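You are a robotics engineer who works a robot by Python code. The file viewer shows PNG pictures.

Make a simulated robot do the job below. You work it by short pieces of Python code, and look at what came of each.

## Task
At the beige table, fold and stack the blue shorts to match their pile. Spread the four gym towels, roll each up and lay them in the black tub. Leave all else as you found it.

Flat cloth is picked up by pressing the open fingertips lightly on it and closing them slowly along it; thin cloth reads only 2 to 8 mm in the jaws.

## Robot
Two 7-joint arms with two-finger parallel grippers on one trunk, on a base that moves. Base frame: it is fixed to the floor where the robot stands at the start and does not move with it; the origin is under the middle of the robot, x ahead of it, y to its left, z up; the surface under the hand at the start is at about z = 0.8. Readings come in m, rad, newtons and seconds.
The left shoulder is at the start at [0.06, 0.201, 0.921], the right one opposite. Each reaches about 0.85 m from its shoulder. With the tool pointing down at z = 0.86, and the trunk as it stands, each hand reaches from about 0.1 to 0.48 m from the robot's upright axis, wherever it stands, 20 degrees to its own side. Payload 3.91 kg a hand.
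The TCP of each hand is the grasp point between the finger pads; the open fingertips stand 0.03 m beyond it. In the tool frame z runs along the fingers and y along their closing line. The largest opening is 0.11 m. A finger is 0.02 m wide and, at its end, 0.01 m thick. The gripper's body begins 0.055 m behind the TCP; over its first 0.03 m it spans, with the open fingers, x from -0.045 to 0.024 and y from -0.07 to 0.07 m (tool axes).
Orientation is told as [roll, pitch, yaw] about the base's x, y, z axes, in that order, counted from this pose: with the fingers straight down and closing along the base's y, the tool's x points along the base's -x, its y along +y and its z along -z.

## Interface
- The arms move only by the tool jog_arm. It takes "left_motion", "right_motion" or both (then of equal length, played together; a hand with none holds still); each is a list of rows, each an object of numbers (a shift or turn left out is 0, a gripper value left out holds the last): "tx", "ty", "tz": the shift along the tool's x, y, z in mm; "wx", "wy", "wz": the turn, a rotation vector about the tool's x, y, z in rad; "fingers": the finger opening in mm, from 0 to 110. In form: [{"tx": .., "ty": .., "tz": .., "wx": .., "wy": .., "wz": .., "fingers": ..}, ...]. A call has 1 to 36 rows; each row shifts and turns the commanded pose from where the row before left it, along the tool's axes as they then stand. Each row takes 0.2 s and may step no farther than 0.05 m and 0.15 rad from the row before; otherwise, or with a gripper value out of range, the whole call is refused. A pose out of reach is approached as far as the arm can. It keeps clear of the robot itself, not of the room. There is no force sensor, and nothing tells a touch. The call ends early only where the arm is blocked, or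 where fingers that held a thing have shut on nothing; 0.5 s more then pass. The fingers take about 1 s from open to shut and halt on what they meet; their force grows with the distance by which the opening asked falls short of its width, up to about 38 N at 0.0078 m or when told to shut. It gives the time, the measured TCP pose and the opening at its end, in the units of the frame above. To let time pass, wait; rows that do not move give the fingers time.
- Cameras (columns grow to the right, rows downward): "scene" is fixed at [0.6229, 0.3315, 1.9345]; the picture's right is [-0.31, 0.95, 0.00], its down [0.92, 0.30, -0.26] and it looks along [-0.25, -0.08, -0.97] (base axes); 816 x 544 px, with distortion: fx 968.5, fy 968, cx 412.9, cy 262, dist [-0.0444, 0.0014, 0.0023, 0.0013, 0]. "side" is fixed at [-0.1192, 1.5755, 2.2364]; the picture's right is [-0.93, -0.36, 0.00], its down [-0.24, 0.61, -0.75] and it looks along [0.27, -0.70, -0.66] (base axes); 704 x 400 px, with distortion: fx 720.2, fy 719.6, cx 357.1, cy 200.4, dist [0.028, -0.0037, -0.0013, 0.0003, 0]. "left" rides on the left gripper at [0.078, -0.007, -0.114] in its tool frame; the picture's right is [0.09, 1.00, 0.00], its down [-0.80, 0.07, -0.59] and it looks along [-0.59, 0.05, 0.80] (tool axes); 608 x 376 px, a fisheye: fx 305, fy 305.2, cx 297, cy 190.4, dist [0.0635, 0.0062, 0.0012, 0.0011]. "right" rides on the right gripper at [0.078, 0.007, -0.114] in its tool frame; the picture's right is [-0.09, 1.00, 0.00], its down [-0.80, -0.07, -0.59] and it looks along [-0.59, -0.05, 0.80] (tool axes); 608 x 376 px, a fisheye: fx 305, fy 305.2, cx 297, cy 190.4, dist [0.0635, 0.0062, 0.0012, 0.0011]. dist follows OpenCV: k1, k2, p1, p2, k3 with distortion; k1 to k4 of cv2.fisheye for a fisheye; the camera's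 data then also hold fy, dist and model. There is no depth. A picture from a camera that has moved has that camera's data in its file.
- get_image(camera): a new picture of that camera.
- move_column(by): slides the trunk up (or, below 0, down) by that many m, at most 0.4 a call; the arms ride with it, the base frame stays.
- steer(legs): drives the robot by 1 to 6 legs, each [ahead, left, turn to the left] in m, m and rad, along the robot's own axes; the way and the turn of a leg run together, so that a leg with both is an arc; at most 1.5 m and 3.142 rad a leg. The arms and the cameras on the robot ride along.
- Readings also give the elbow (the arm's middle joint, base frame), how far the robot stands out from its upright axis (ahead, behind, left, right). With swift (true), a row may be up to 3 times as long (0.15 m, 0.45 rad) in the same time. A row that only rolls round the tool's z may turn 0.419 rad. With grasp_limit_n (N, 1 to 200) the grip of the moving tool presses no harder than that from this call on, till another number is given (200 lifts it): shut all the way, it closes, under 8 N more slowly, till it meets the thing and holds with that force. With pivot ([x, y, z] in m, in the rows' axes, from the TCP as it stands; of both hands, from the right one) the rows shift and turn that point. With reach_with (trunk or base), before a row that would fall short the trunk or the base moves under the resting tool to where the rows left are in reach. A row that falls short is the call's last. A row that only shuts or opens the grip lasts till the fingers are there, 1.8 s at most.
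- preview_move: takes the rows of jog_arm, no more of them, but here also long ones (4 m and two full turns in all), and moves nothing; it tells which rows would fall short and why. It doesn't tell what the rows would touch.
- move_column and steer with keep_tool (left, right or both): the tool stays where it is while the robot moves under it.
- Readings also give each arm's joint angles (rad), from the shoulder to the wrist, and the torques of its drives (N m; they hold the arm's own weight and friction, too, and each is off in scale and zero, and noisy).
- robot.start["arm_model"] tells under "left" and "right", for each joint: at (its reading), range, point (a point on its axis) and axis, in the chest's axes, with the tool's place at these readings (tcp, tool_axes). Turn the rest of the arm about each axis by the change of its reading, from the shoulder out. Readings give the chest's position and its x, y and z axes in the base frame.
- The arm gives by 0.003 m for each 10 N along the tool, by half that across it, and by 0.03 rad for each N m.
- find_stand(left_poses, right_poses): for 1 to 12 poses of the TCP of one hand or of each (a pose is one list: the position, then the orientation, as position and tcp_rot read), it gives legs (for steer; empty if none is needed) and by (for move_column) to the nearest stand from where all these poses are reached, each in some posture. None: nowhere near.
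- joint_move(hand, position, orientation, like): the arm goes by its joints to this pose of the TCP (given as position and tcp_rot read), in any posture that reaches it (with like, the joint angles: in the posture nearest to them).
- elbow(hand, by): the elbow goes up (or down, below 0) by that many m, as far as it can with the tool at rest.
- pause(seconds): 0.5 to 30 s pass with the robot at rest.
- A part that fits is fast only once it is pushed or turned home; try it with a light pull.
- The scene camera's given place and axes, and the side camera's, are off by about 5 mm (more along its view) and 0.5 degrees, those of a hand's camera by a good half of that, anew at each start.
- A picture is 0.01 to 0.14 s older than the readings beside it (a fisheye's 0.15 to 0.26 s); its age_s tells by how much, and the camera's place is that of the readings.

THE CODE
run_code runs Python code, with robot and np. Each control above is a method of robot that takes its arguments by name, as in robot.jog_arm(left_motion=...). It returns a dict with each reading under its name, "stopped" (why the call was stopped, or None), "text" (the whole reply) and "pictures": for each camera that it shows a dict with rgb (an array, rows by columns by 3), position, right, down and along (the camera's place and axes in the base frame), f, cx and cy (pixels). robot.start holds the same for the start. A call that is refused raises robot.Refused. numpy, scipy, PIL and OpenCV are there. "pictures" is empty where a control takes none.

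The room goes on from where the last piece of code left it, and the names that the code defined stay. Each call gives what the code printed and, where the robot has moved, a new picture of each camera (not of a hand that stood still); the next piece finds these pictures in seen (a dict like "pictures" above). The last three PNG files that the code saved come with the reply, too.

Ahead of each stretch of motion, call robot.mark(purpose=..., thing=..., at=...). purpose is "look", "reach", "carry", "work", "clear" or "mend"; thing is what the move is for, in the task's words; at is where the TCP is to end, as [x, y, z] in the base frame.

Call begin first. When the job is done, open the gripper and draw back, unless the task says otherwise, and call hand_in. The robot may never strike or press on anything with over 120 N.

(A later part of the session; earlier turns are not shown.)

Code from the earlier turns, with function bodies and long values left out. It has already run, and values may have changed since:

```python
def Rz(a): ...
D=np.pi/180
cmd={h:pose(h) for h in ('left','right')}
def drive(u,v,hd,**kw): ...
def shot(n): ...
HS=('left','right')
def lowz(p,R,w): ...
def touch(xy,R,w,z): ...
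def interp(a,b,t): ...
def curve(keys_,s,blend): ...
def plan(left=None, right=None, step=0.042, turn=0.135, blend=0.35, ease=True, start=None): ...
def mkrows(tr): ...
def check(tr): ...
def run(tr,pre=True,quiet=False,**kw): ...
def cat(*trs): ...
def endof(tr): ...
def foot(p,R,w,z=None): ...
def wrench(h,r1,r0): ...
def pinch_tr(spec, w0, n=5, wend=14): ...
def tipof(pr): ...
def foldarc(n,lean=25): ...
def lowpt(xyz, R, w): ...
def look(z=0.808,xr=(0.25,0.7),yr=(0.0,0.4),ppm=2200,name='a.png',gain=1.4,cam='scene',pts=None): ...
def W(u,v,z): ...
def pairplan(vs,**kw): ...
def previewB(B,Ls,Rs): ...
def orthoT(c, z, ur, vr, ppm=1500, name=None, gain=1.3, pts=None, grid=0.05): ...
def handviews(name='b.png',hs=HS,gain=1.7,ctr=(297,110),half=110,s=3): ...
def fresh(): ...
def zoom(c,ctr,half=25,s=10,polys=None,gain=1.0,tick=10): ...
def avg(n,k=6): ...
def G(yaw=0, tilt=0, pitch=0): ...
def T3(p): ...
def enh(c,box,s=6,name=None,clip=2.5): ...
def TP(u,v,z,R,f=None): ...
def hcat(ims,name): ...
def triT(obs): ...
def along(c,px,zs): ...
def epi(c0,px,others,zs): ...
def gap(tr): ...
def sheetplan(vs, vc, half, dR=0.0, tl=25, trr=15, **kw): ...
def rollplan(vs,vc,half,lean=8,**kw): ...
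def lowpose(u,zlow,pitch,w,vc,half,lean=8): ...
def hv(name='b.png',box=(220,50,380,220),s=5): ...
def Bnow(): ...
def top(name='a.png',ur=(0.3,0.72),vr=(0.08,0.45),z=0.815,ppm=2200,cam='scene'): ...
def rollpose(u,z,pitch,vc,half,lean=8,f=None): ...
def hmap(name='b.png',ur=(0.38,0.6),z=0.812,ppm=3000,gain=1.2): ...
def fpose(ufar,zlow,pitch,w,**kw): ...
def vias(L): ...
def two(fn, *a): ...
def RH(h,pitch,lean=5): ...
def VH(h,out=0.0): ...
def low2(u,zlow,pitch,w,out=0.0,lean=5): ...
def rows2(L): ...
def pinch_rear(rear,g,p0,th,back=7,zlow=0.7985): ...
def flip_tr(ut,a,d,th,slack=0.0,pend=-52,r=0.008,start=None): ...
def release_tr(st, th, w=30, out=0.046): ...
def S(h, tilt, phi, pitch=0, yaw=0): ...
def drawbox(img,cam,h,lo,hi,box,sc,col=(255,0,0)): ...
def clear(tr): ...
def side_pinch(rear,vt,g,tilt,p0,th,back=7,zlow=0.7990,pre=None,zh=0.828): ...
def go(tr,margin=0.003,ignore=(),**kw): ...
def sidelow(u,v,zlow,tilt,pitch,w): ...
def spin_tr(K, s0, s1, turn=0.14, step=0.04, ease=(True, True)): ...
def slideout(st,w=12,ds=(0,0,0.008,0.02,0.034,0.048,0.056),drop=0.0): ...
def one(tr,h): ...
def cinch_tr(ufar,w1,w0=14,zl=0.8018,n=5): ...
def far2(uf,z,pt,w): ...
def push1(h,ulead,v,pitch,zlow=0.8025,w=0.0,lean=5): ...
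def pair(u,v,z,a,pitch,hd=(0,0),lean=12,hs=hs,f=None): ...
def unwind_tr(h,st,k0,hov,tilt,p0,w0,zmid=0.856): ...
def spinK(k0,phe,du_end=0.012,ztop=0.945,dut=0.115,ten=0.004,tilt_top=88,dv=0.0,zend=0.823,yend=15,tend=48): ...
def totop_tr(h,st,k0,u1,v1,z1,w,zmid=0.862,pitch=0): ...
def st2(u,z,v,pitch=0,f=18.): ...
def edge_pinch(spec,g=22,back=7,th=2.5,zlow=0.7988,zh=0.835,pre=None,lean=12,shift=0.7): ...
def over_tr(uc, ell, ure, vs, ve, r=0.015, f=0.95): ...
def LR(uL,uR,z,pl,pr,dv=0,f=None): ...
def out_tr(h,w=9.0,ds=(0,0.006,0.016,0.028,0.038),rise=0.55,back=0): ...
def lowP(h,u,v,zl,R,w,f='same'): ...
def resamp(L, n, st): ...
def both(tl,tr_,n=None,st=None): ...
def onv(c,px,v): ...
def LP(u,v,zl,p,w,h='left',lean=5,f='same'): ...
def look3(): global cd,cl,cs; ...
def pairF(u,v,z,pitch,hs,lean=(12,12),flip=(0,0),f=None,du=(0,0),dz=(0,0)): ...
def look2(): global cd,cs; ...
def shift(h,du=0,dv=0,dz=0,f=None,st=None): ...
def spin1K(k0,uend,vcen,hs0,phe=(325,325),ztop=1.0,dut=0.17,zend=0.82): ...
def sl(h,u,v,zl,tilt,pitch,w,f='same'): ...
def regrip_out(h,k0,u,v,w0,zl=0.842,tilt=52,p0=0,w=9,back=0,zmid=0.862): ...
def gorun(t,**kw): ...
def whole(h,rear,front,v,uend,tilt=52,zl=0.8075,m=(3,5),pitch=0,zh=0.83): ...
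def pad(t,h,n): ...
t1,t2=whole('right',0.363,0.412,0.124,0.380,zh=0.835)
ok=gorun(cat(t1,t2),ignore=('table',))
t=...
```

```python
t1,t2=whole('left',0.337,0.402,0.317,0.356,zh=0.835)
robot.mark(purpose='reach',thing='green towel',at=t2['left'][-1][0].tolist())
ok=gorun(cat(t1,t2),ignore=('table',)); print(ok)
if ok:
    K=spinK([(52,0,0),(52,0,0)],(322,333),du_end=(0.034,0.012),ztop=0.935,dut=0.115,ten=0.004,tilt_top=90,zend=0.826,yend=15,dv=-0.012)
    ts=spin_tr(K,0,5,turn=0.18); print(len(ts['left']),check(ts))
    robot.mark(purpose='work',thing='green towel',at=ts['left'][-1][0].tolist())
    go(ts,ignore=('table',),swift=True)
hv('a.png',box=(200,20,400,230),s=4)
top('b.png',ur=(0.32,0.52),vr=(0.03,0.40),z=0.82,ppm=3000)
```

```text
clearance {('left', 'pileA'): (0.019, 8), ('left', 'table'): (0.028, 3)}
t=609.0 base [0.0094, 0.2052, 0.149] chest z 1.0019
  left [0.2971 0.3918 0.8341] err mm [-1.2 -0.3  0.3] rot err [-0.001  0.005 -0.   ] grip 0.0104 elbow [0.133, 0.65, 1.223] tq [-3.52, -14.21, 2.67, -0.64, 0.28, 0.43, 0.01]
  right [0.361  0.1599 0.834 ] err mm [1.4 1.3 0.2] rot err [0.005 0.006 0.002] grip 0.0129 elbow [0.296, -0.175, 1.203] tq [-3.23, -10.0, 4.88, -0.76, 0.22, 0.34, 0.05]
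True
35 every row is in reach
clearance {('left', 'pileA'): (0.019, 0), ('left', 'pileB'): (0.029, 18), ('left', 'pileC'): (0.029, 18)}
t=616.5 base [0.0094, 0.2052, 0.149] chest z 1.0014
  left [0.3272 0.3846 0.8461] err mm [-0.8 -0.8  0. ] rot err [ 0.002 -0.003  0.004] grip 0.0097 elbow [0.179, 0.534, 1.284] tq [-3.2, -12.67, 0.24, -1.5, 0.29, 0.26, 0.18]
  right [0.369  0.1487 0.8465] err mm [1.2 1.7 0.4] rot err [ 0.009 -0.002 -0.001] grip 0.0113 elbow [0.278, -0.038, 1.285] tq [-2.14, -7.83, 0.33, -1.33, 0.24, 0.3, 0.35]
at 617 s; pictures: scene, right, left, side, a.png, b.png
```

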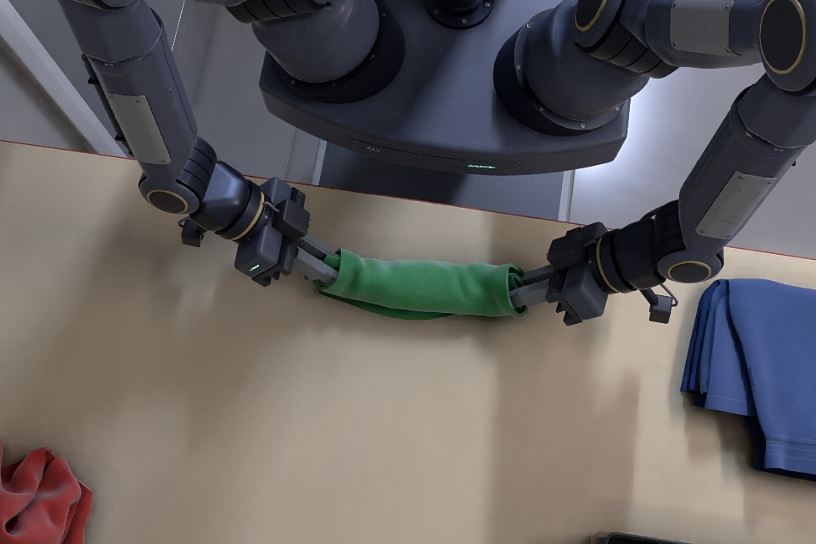

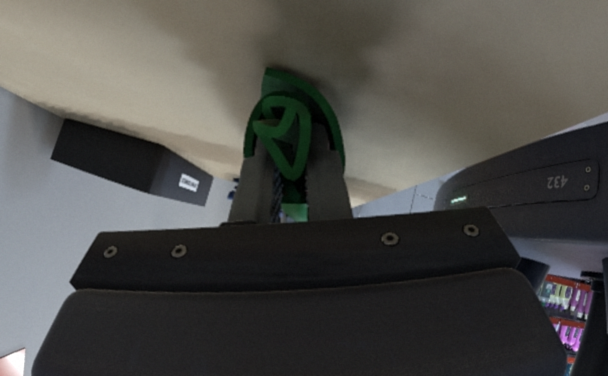

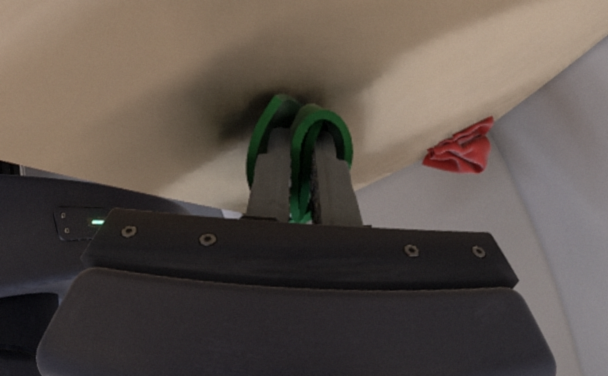

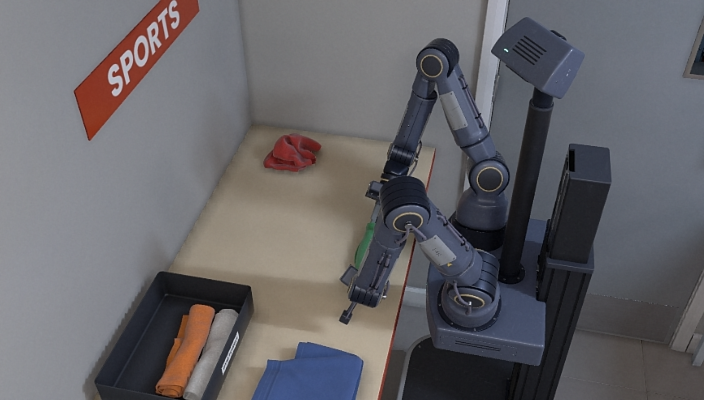

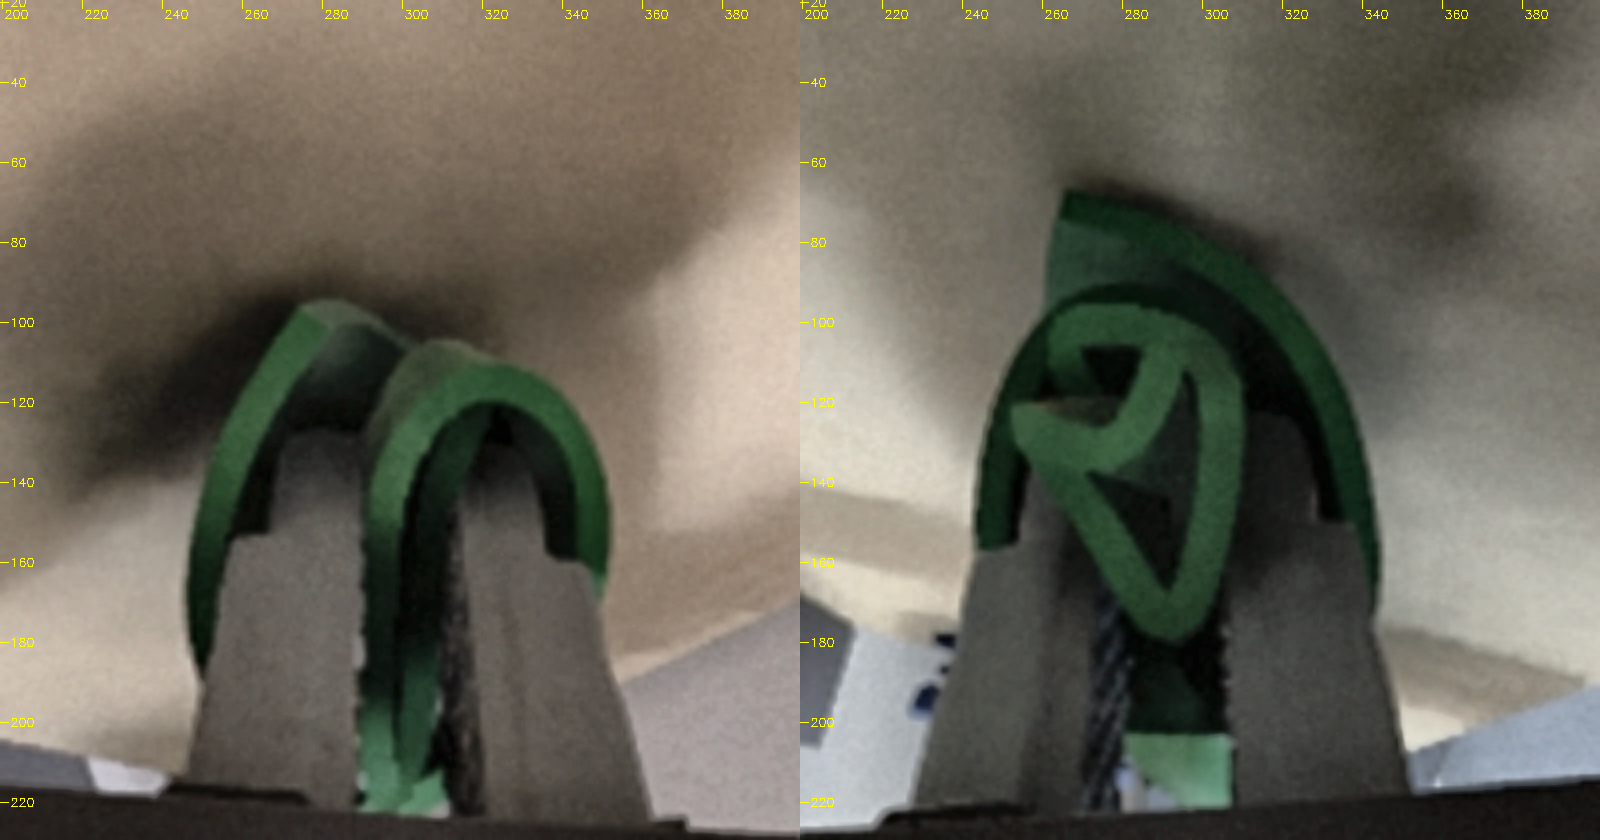

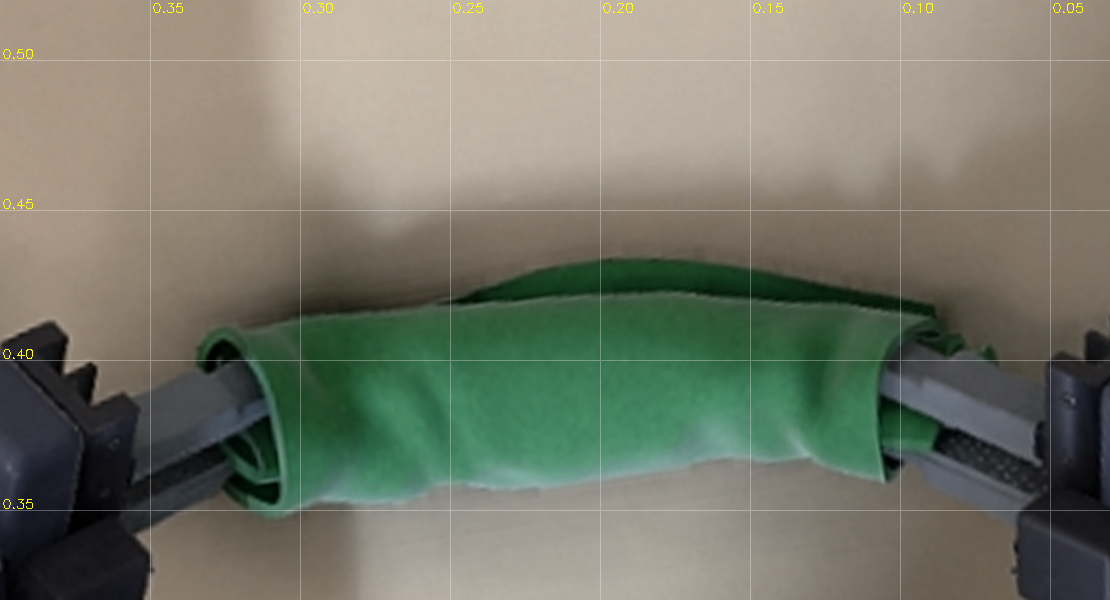

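```python
t1=out_tr('left',w=15,back=0,rise=0.55,ds=(0,0.007,0.018,0.032,0.046)); st=endof(t1)
t2=totop_tr('left',st,(322,48,0,15),0.392,0.205,0.865,96,zmid=0.878)
t=cat(t1,t2); print(len(t['left']),check(t))
robot.mark(purpose='reach',thing='rolled green towel',at=t['left'][-1][0].tolist())
go(t,swift=True,ignore=('table',))
top('a.png',ur=(0.31,0.48),vr=(0.03,0.40),z=0.82,ppm=3000)
c=shot('left'); hcat([orthoT(c,0.82,(0.33,0.47),(0.16,0.30),4500,gain=1.3,grid=0.01),orthoT(c,0.805,(0.33,0.47),(0.16,0.30),4500,gain=1.3,grid=0.01)],'b.png')
enh(avg('side',3),(330,220,400,310),10,'c.png',clip=1.5)
```

```text
23 every row is in reach
clearance {}
t=622.2 base [0.0094, 0.2052, 0.149] chest z 1.0015
  left [0.3543 0.266  0.8944] err mm [-0.4 -0.4 -0.5] rot err [ 0.001  0.003 -0.004] grip 0.0958 elbow [0.202, 0.481, 1.29] tq [-4.4, -14.36, 2.85, -4.46, 0.2, -0.03, 0.01]
  right [0.3692 0.1479 0.8463] err mm [1.4 0.9 0.2] rot err [ 0.007 -0.003 -0.   ] grip 0.0113 elbow [0.278, -0.038, 1.285] tq [-3.01, -7.65, 1.27, -1.11, 0.51, 0.59, 0.27]
at 622 s; pictures: scene, left, side, a.png, b.png, c.png
```

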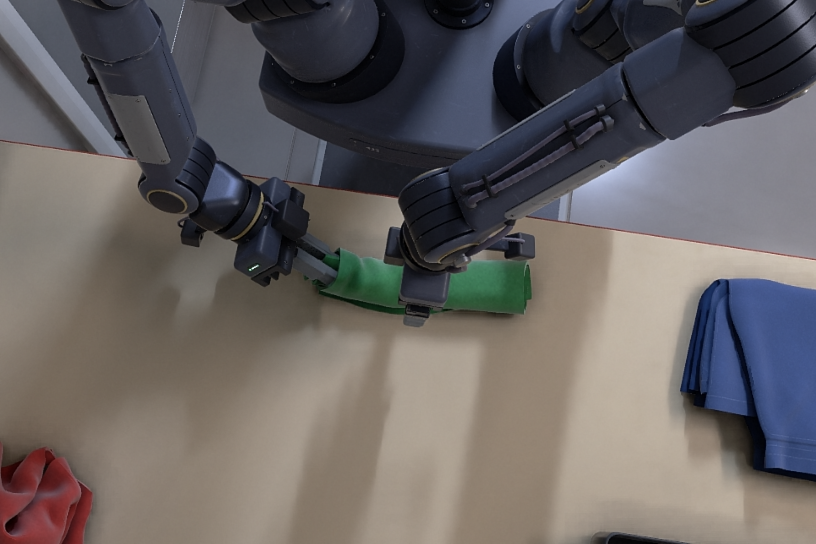

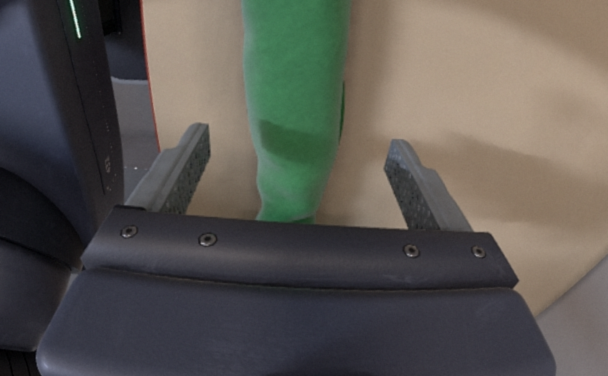

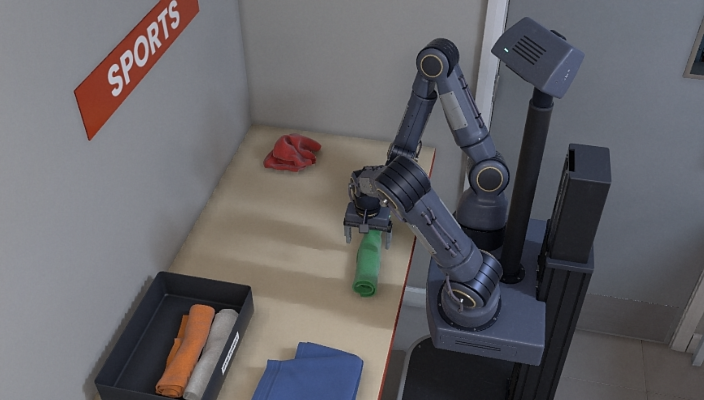

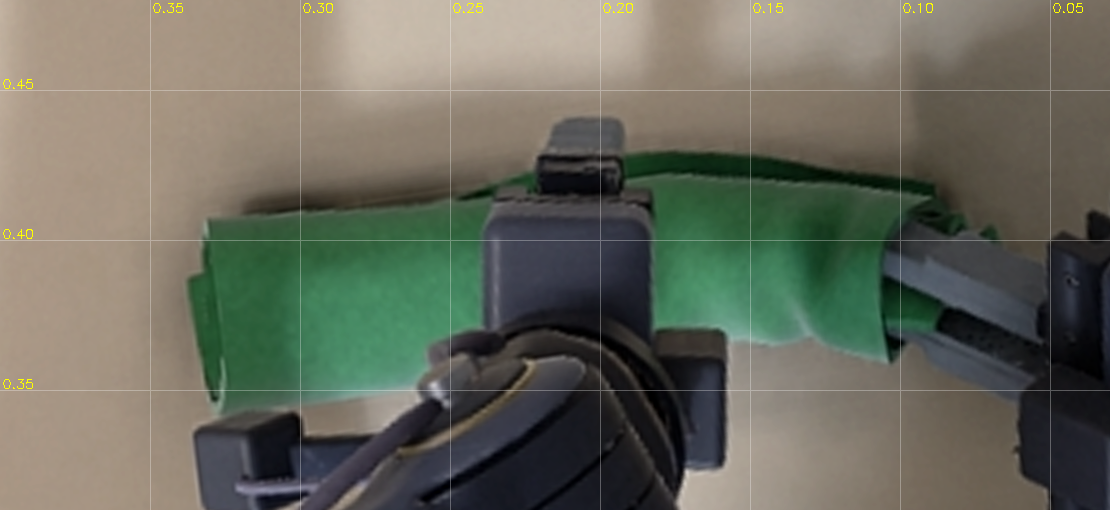

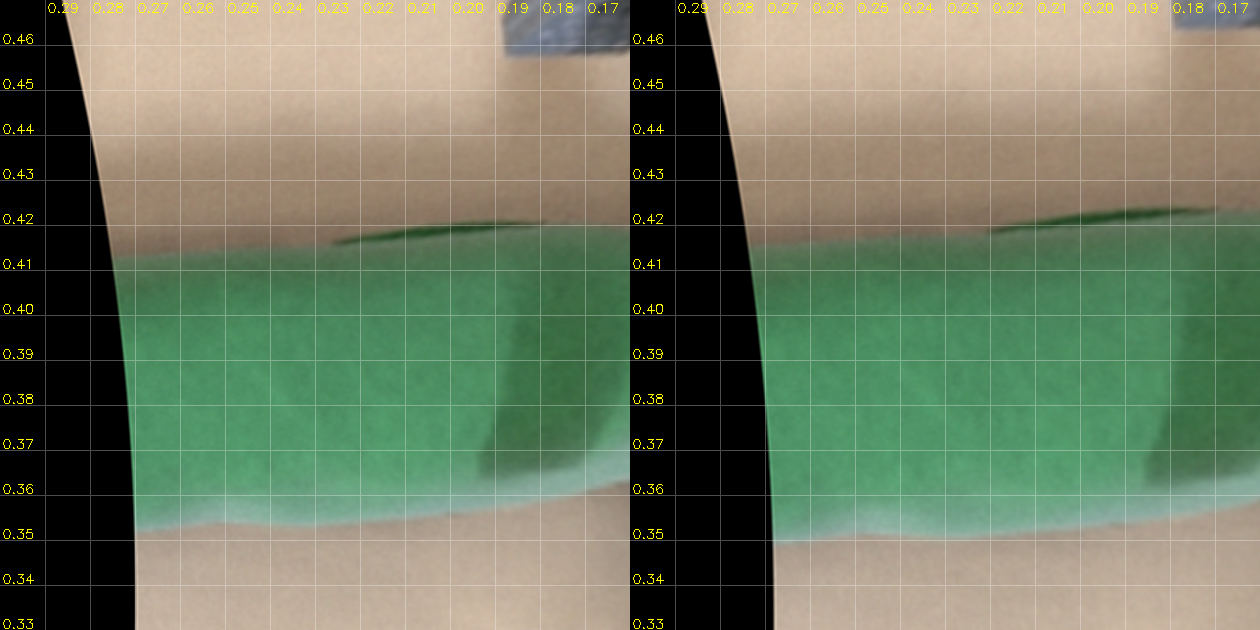

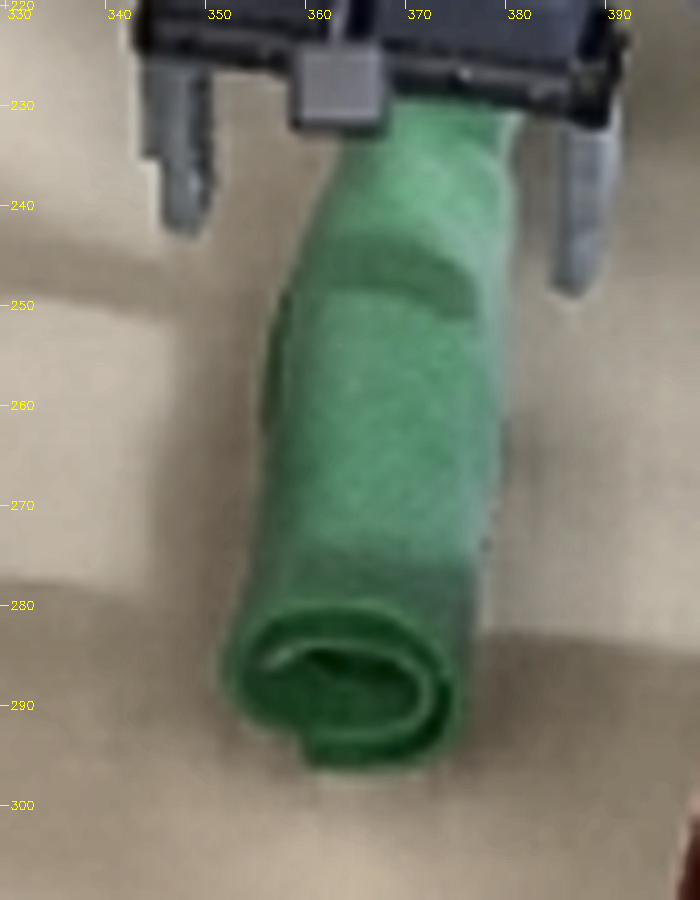

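```python
R=Rz(2*D)@RH('left',0,5); vg=0.205
a=lowP('left',0.389,vg,0.838,R,84); b=lowP('left',0.389,vg,0.8005,R,84)
t1=plan(left=[a,b],step=0.025)
t2={'left':[lowP('left',u,vg,z,R,84,f) for u,z,f in ((0.389,0.8005,62.),(0.388,0.8005,36.),(0.387,0.801,10.),(0.386,0.802,10.),(0.386,0.802,10.),(0.386,0.802,10.))]}
robot.mark(purpose='reach',thing='rolled green towel',at=b[0].tolist())
ok=gorun(cat(t1,t2),ignore=('table',)); print(ok)
if ok:
    t=out_tr('right',w=17,back=8,rise=0.7,ds=(0,0.007,0.018,0.034,0.052))
    robot.mark(purpose='clear',thing='rolled green towel',at=t['right'][-1][0].tolist())
    go(t)
top('a.png',ur=(0.32,0.50),vr=(0.0,0.39),z=0.82,ppm=3000)
hv('b.png',box=(200,0,400,210),s=4)
cs=avg('scene'); cd=avg('side'); hcat([enh(cs,(0,430,110,544),7,clip=3),enh(cd,(255,125,330,180),12,clip=3)],'c.png')
```

```text
clearance {}
t=625.5 base [0.0094, 0.2052, 0.149] chest z 1.0016
  left [0.3486 0.2643 0.8345] err mm [-0.1 -1.1  1.7] rot err [ 0.005  0.001 -0.   ] grip 0.0169 elbow [0.235, 0.457, 1.273] tq [-4.84, -13.17, 2.27, -1.65, 0.18, 0.2, -0.02]
  right [0.3692 0.1479 0.8462] err mm [1.4 0.9 0.1] rot err [ 0.007 -0.003 -0.   ] grip 0.0113 elbow [0.278, -0.038, 1.285] tq [-2.94, -7.5, 1.31, -1.34, 0.4, 0.59, 0.34]
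True
clearance {}
t=629.1 base [0.0094, 0.2052, 0.149] chest z 1.0016
  left [0.3487 0.2634 0.8347] err mm [ 0.  -2.   1.9] rot err [ 0.001 -0.003  0.   ] grip 0.0167 elbow [0.235, 0.458, 1.273] tq [-3.5, -12.44, 1.14, -1.8, -0.11, 0.41, 0.02]
  right [0.3648 0.1044 0.8738] err mm [ 1.6  1.1 -0. ] rot err [ 0.001 -0.001 -0.003] grip 0.0179 elbow [0.238, -0.051, 1.304] tq [-3.55, -6.81, 2.05, -2.2, 0.35, 0.82, 0.12]
at 629 s; pictures: scene, right, left, side, a.png, b.png, c.png
```

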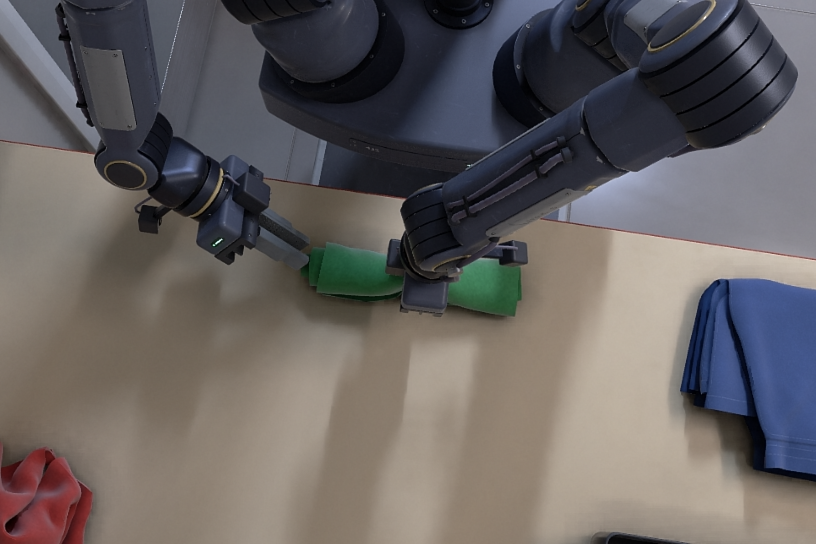

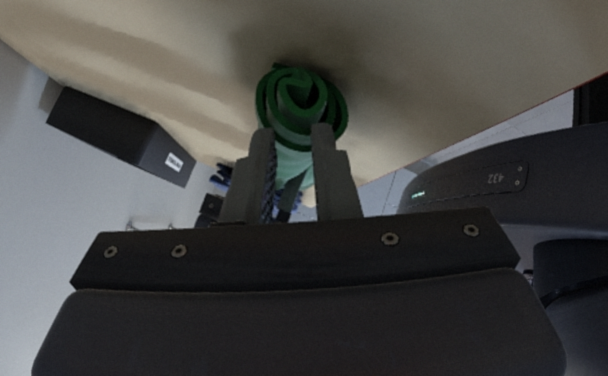

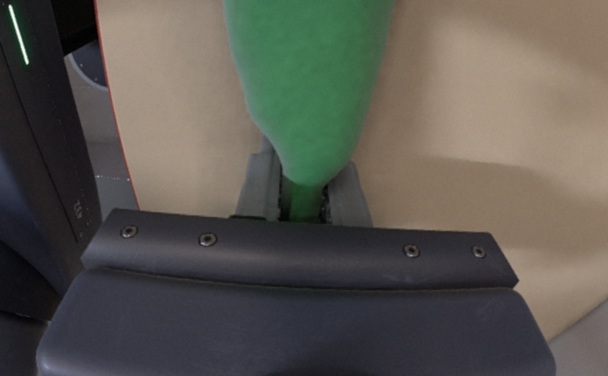

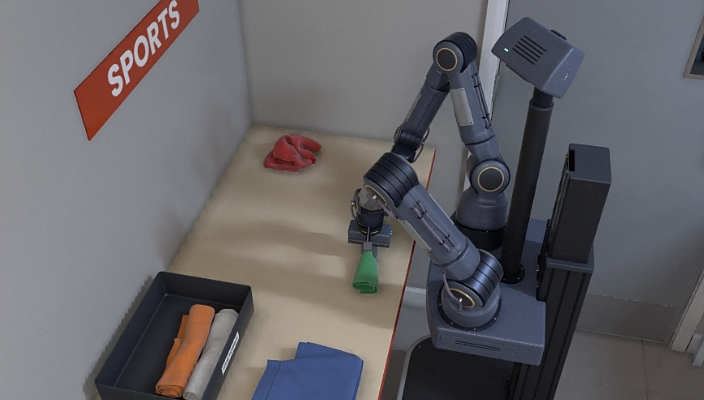

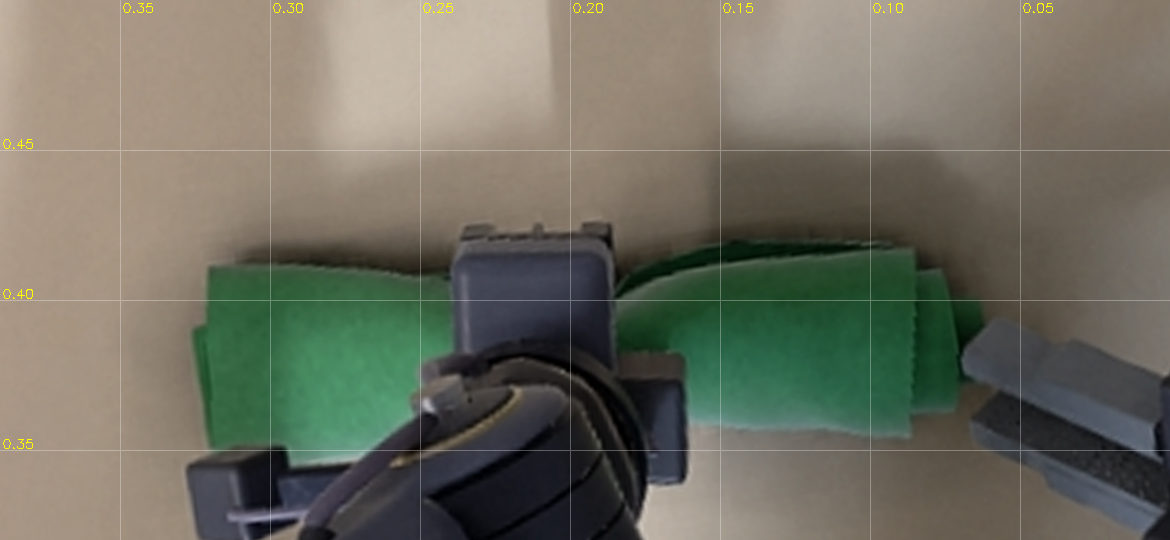

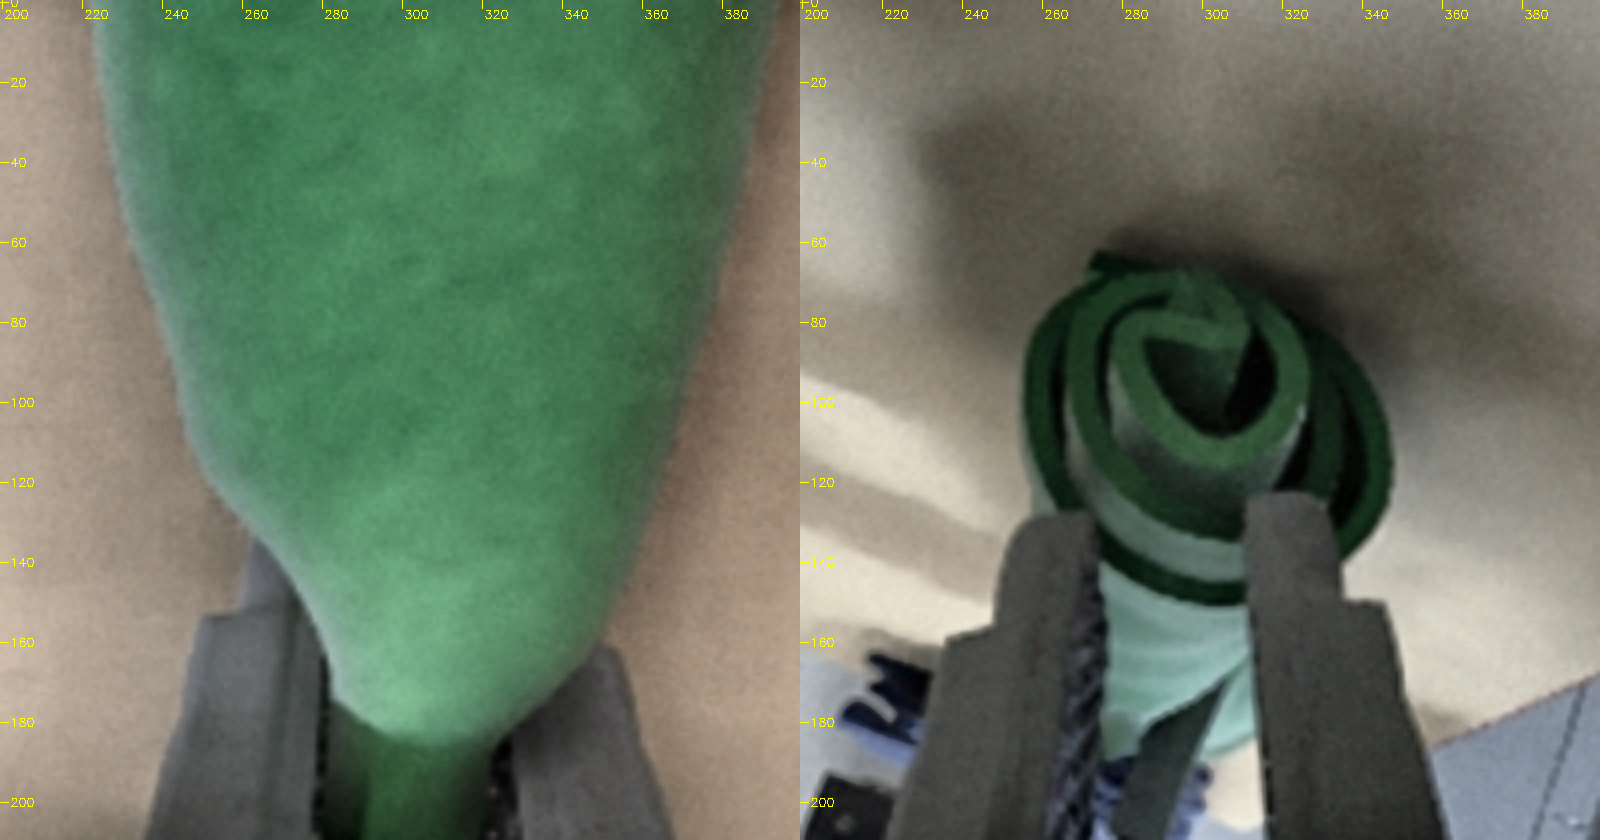

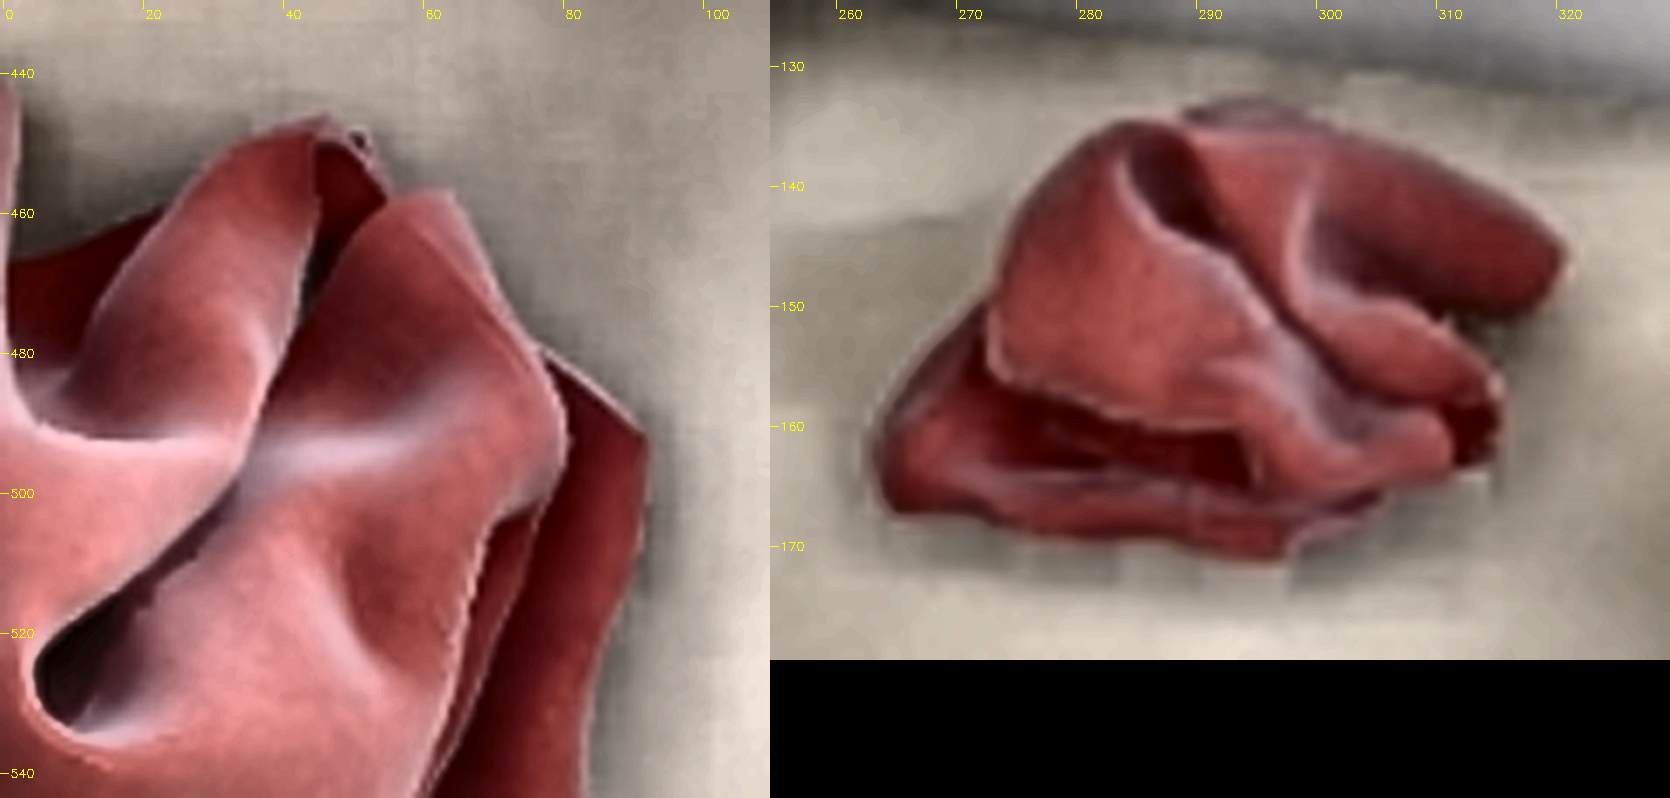

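```python
vv=0.626
for p in (26,30,33,36):
    tt={'left':[TP(0.50,0.36,0.955,RH('left',6)),TP(0.80,vv,0.93,RH('left',38)),TP(0.834,vv,0.816,RH('left',p))]}
    s=check(tt); print(p,s[:230].replace('\n',' '),clear({'left':tt['left'][-1:]}))
print(triT([(cs,(92,492)),(cd,(297,171))]),triT([(cs,(77,479)),(cd,(305,166))]))
```

```text
26 left hand would fall short: row 3 (row 3: joint 4 at its end (1 is at the shoulder); short by 0.038 m and 0.07 rad; no clear posture reaches the last pose from here; it does with the base 0.1 m ahead and 0.0 to the left; it does w {('left', 'roll1'): (0.027, 0), ('left', 'roll2'): (0.013, 0)}
30 left hand would fall short: row 3 (row 3: joint 4 at its end (1 is at the shoulder); short by 0.018 m and 0.017 rad; no clear posture reaches the last pose from here; it does with the base 0.1 m ahead and 0.0 to the left; it does  {('left', 'roll1'): (0.021, 0), ('left', 'roll2'): (0.006, 0)}
33 every row is in reach {('left', 'roll1'): (0.016, 0), ('left', 'roll2'): (0.001, 0)}
36 every row is in reach {('left', 'roll1'): (0.013, 0), ('left', 'roll2'): (-0.004, 0)}
(array([ 0.6852, -0.1272,  0.8061]), [[0.4, 1.9], [0.7, -0.1]]) (array([ 0.6692, -0.1478,  0.8119]), [[-0.5, -2.3], [-0.8, 0.2]])
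at 629 s; pictures: scene, side
```

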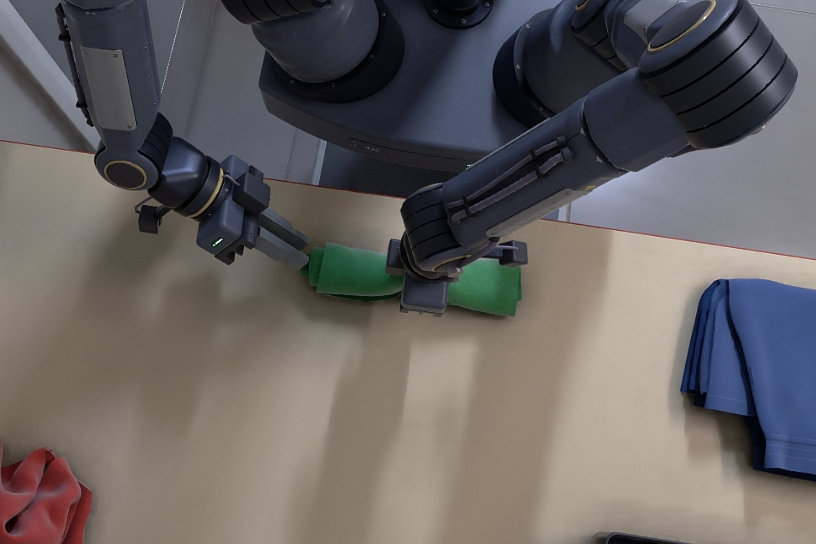

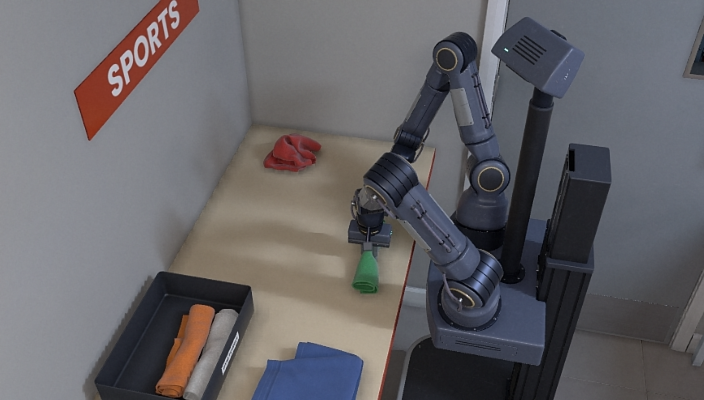

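```python
tl=plan(left=[TP(0.391,0.221,0.86,Rz(2*D)@RH('left',0)),TP(0.47,0.33,0.955,RH('left',6)),TP(0.68,0.54,0.975,RH('left',24)),TP(0.785,vv-0.04,0.952,RH('left',34))],step=[0.022,0.035,0.042,0.032])
u0,v0,z0=T3(tipof(cmd['right']))
K={'right':[(0,325,48,0,15,u0,v0,z0),(1,280,42,0,9,u0+0.01,v0-0.014,0.895),(2,165,14,15,0,0.51,-0.06,0.94),(3,82,0,25,0,0.625,-0.150,0.905)]}
tr_=spin_tr(K,0,3,turn=0.26); tr_={'right':[(p,R,34.0 if i>4 else None) for i,(p,R,_) in enumerate(tr_['right'])]}
t=both(tl,tr_); print(len(t['left']))
robot.mark(purpose='carry',thing='rolled green towel',at=TP(0.834,vv,0.816,RH('left',24))[0].tolist())
go(t,swift=True,quiet=True)
drive(0.070,0.241,9)
print([T3(tipof(cmd[h])) for h in HS])
enh(avg('side',3),(80,230,280,400),6,'a.png',clip=2)
cr=avg('right',3); enh(cr,(100,30,340,235),5,'b.png',clip=2.5)
```

```text
20
clearance {}
t=635.6 base [0.0316, 0.246, 0.161] chest z 1.0016
  left [0.6828 0.7505 0.9756] err mm [0. 0. 0.] rot err [0. 0. 0.] grip 0.0158 elbow [0.269, 0.655, 1.175] tq [-8.61, -28.31, 3.33, -6.25, 0.3, -0.67, 0.02]
  right [ 0.6529 -0.0039  0.9321] err mm [0. 0. 0.] rot err [0. 0. 0.] grip 0.0339 elbow [0.296, -0.036, 1.277] tq [-5.13, -12.88, 3.1, -4.64, 0.02, -0.58, 0.09]
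base uv [0.0697 0.238 ]
[array([0.8084, 0.632 , 0.9507]), array([ 0.6569, -0.1057,  0.9049])]
at 636 s; pictures: scene, right, left, side, a.png, b.png
```

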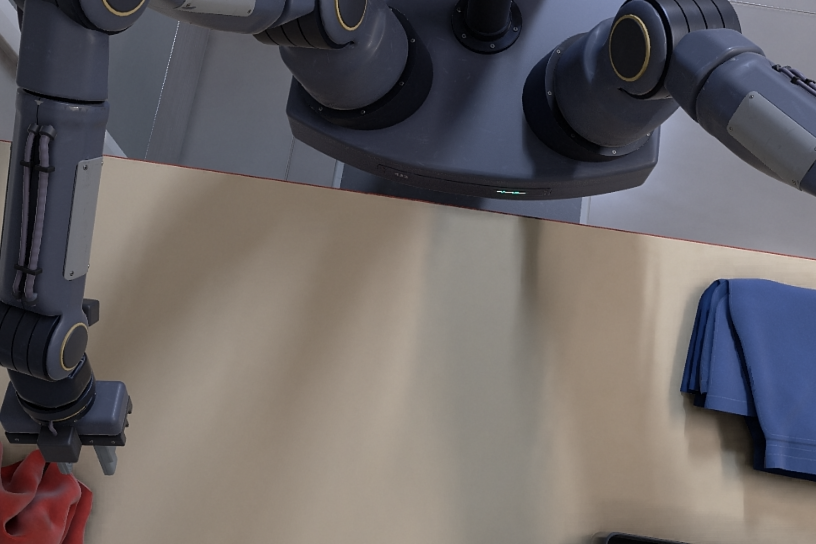

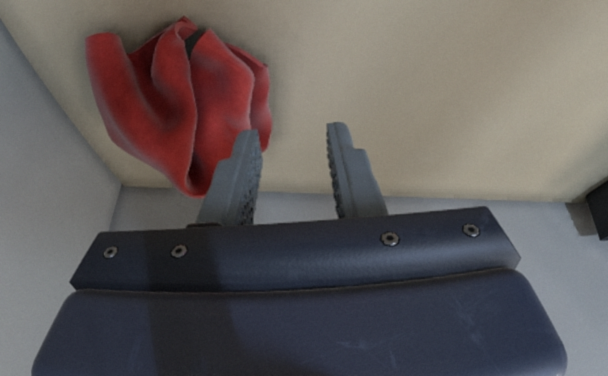

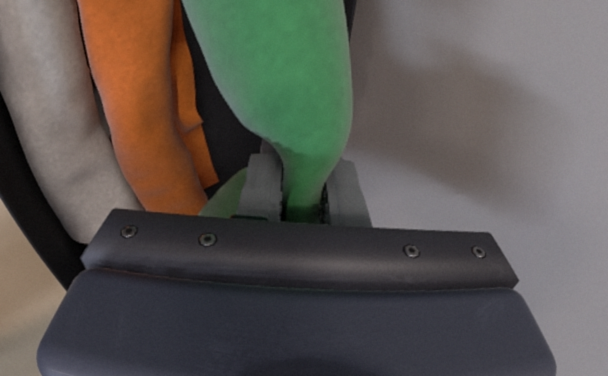

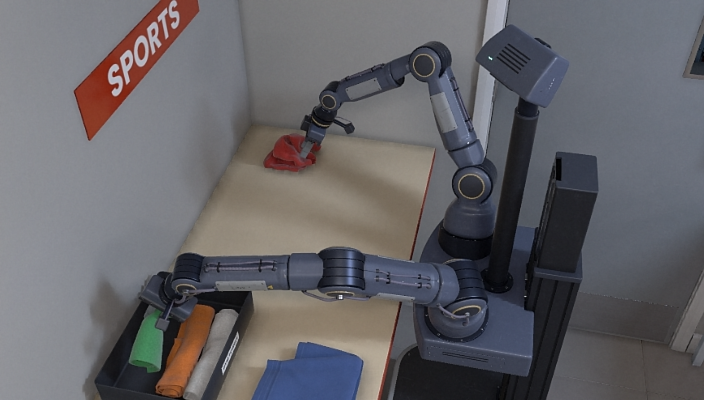

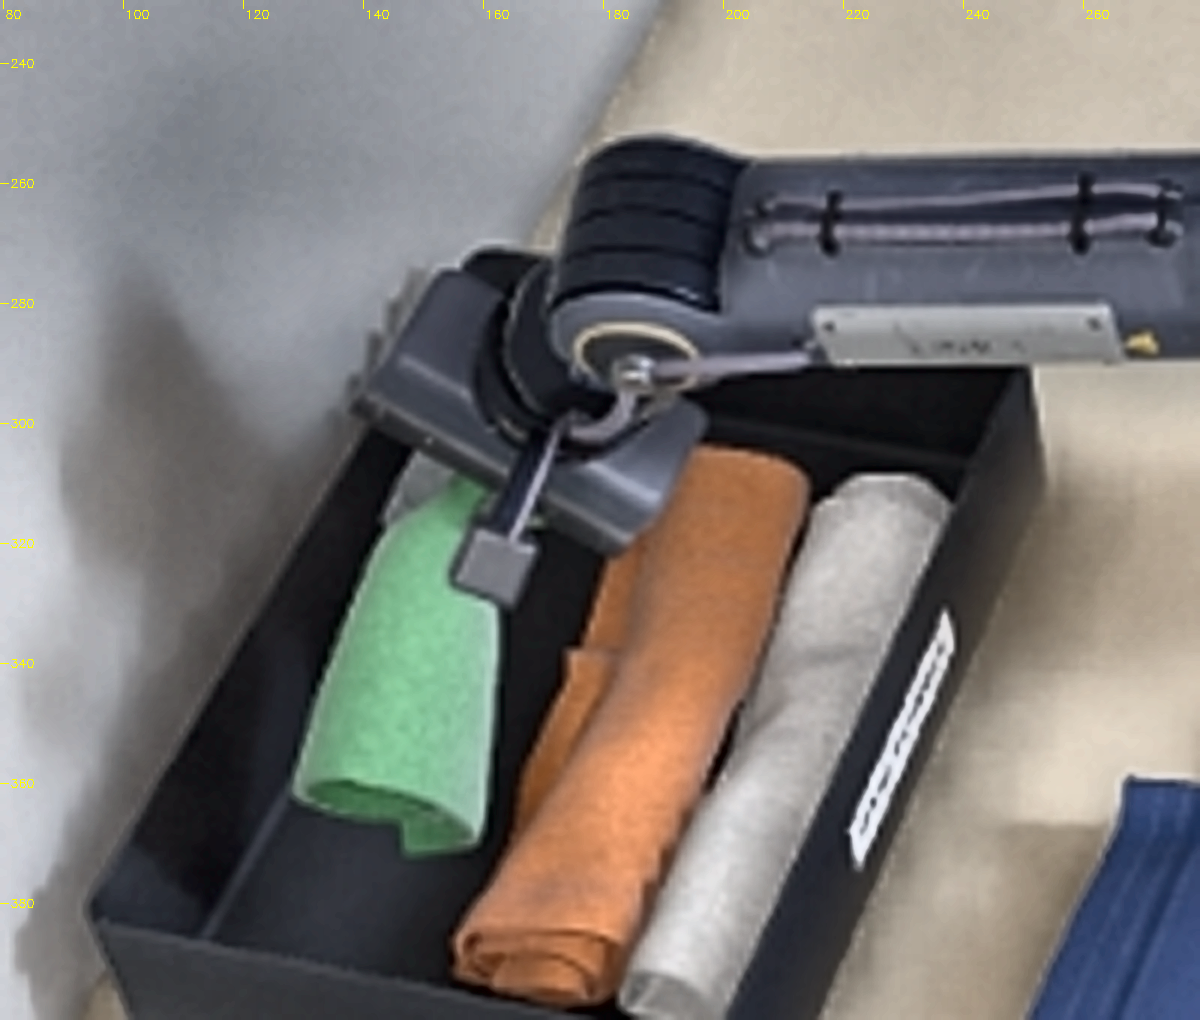

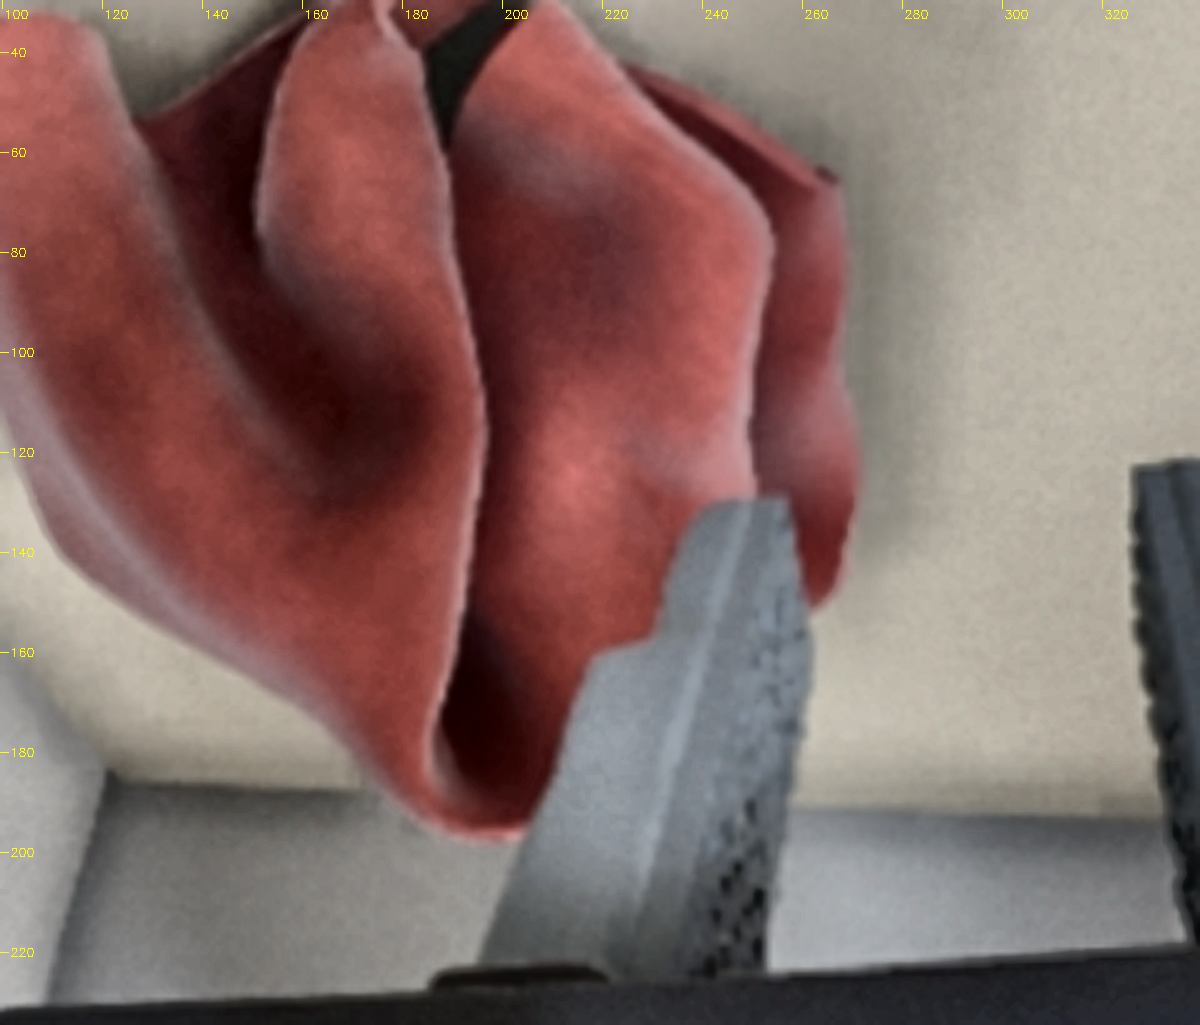

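```python
tA=plan(left=[TP(0.848,vv,0.875,RH('left',34)),TP(0.848,vv,0.834,RH('left',30)),TP(0.829,vv,0.816,RH('left',23))],step=[0.032,0.022,0.015])
Rl=RH('left',23)
tC={'left':[TP(0.830,vv,0.817,Rl,28.),TP(0.833,vv,0.820,Rl,42.),TP(0.835,vv,0.823,Rl,52.),TP(0.834,vv,0.827,Rl,52.)]}
tD=plan(left=[TP(0.818,vv,0.872,RH('left',25),52.),TP(0.765,vv-0.02,0.94,RH('left',24),52.)],step=[0.02,0.035],start=endof(tC))
print(check(cat(tA,tC,tD)))
robot.mark(purpose='carry',thing='rolled green towel',at=tA['left'][-1][0].tolist())
go(tA,quiet=True)
enh(avg('side',3),(90,250,260,400),6,'a.png',clip=2)
robot.mark(purpose='clear',thing='rolled green towel',at=tD['left'][-1][0].tolist())
go(cat(tC,tD))
enh(avg('side',3),(90,250,260,400),6,'b.png',clip=2)
orthoT(shot('left'),0.825,(0.62,0.9),(0.43,0.8),2400,'c.png',gain=1.5,grid=0.02)
```

```text
every row is in reach
clearance {('left', 'roll2'): (0.018, 7), ('left', 'roll1'): (0.028, 7)}
clearance {('left', 'roll1'): (0.029, 0), ('left', 'roll2'): (0.019, 0)}
t=642.2 base [0.0316, 0.246, 0.159] chest z 1.0016
  left [0.6484 0.7183 0.9672] err mm [ 0.  -0.6 -0.1] rot err [-0.002 -0.006 -0.   ] grip 0.0518 elbow [0.26, 0.645, 1.196] tq [-8.67, -25.15, 2.99, -6.42, 0.15, -0.21, 0.0]
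  right [ 0.6526 -0.0044  0.9321] err mm [-0.3 -0.5  0. ] rot err [0. 0. 0.] grip 0.0339 elbow [0.296, -0.036, 1.277] tq [-4.91, -12.35, 3.3, -4.92, 0.1, -0.54, 0.07]
at 642 s; pictures: scene, left, side, a.png, b.png, c.png
```

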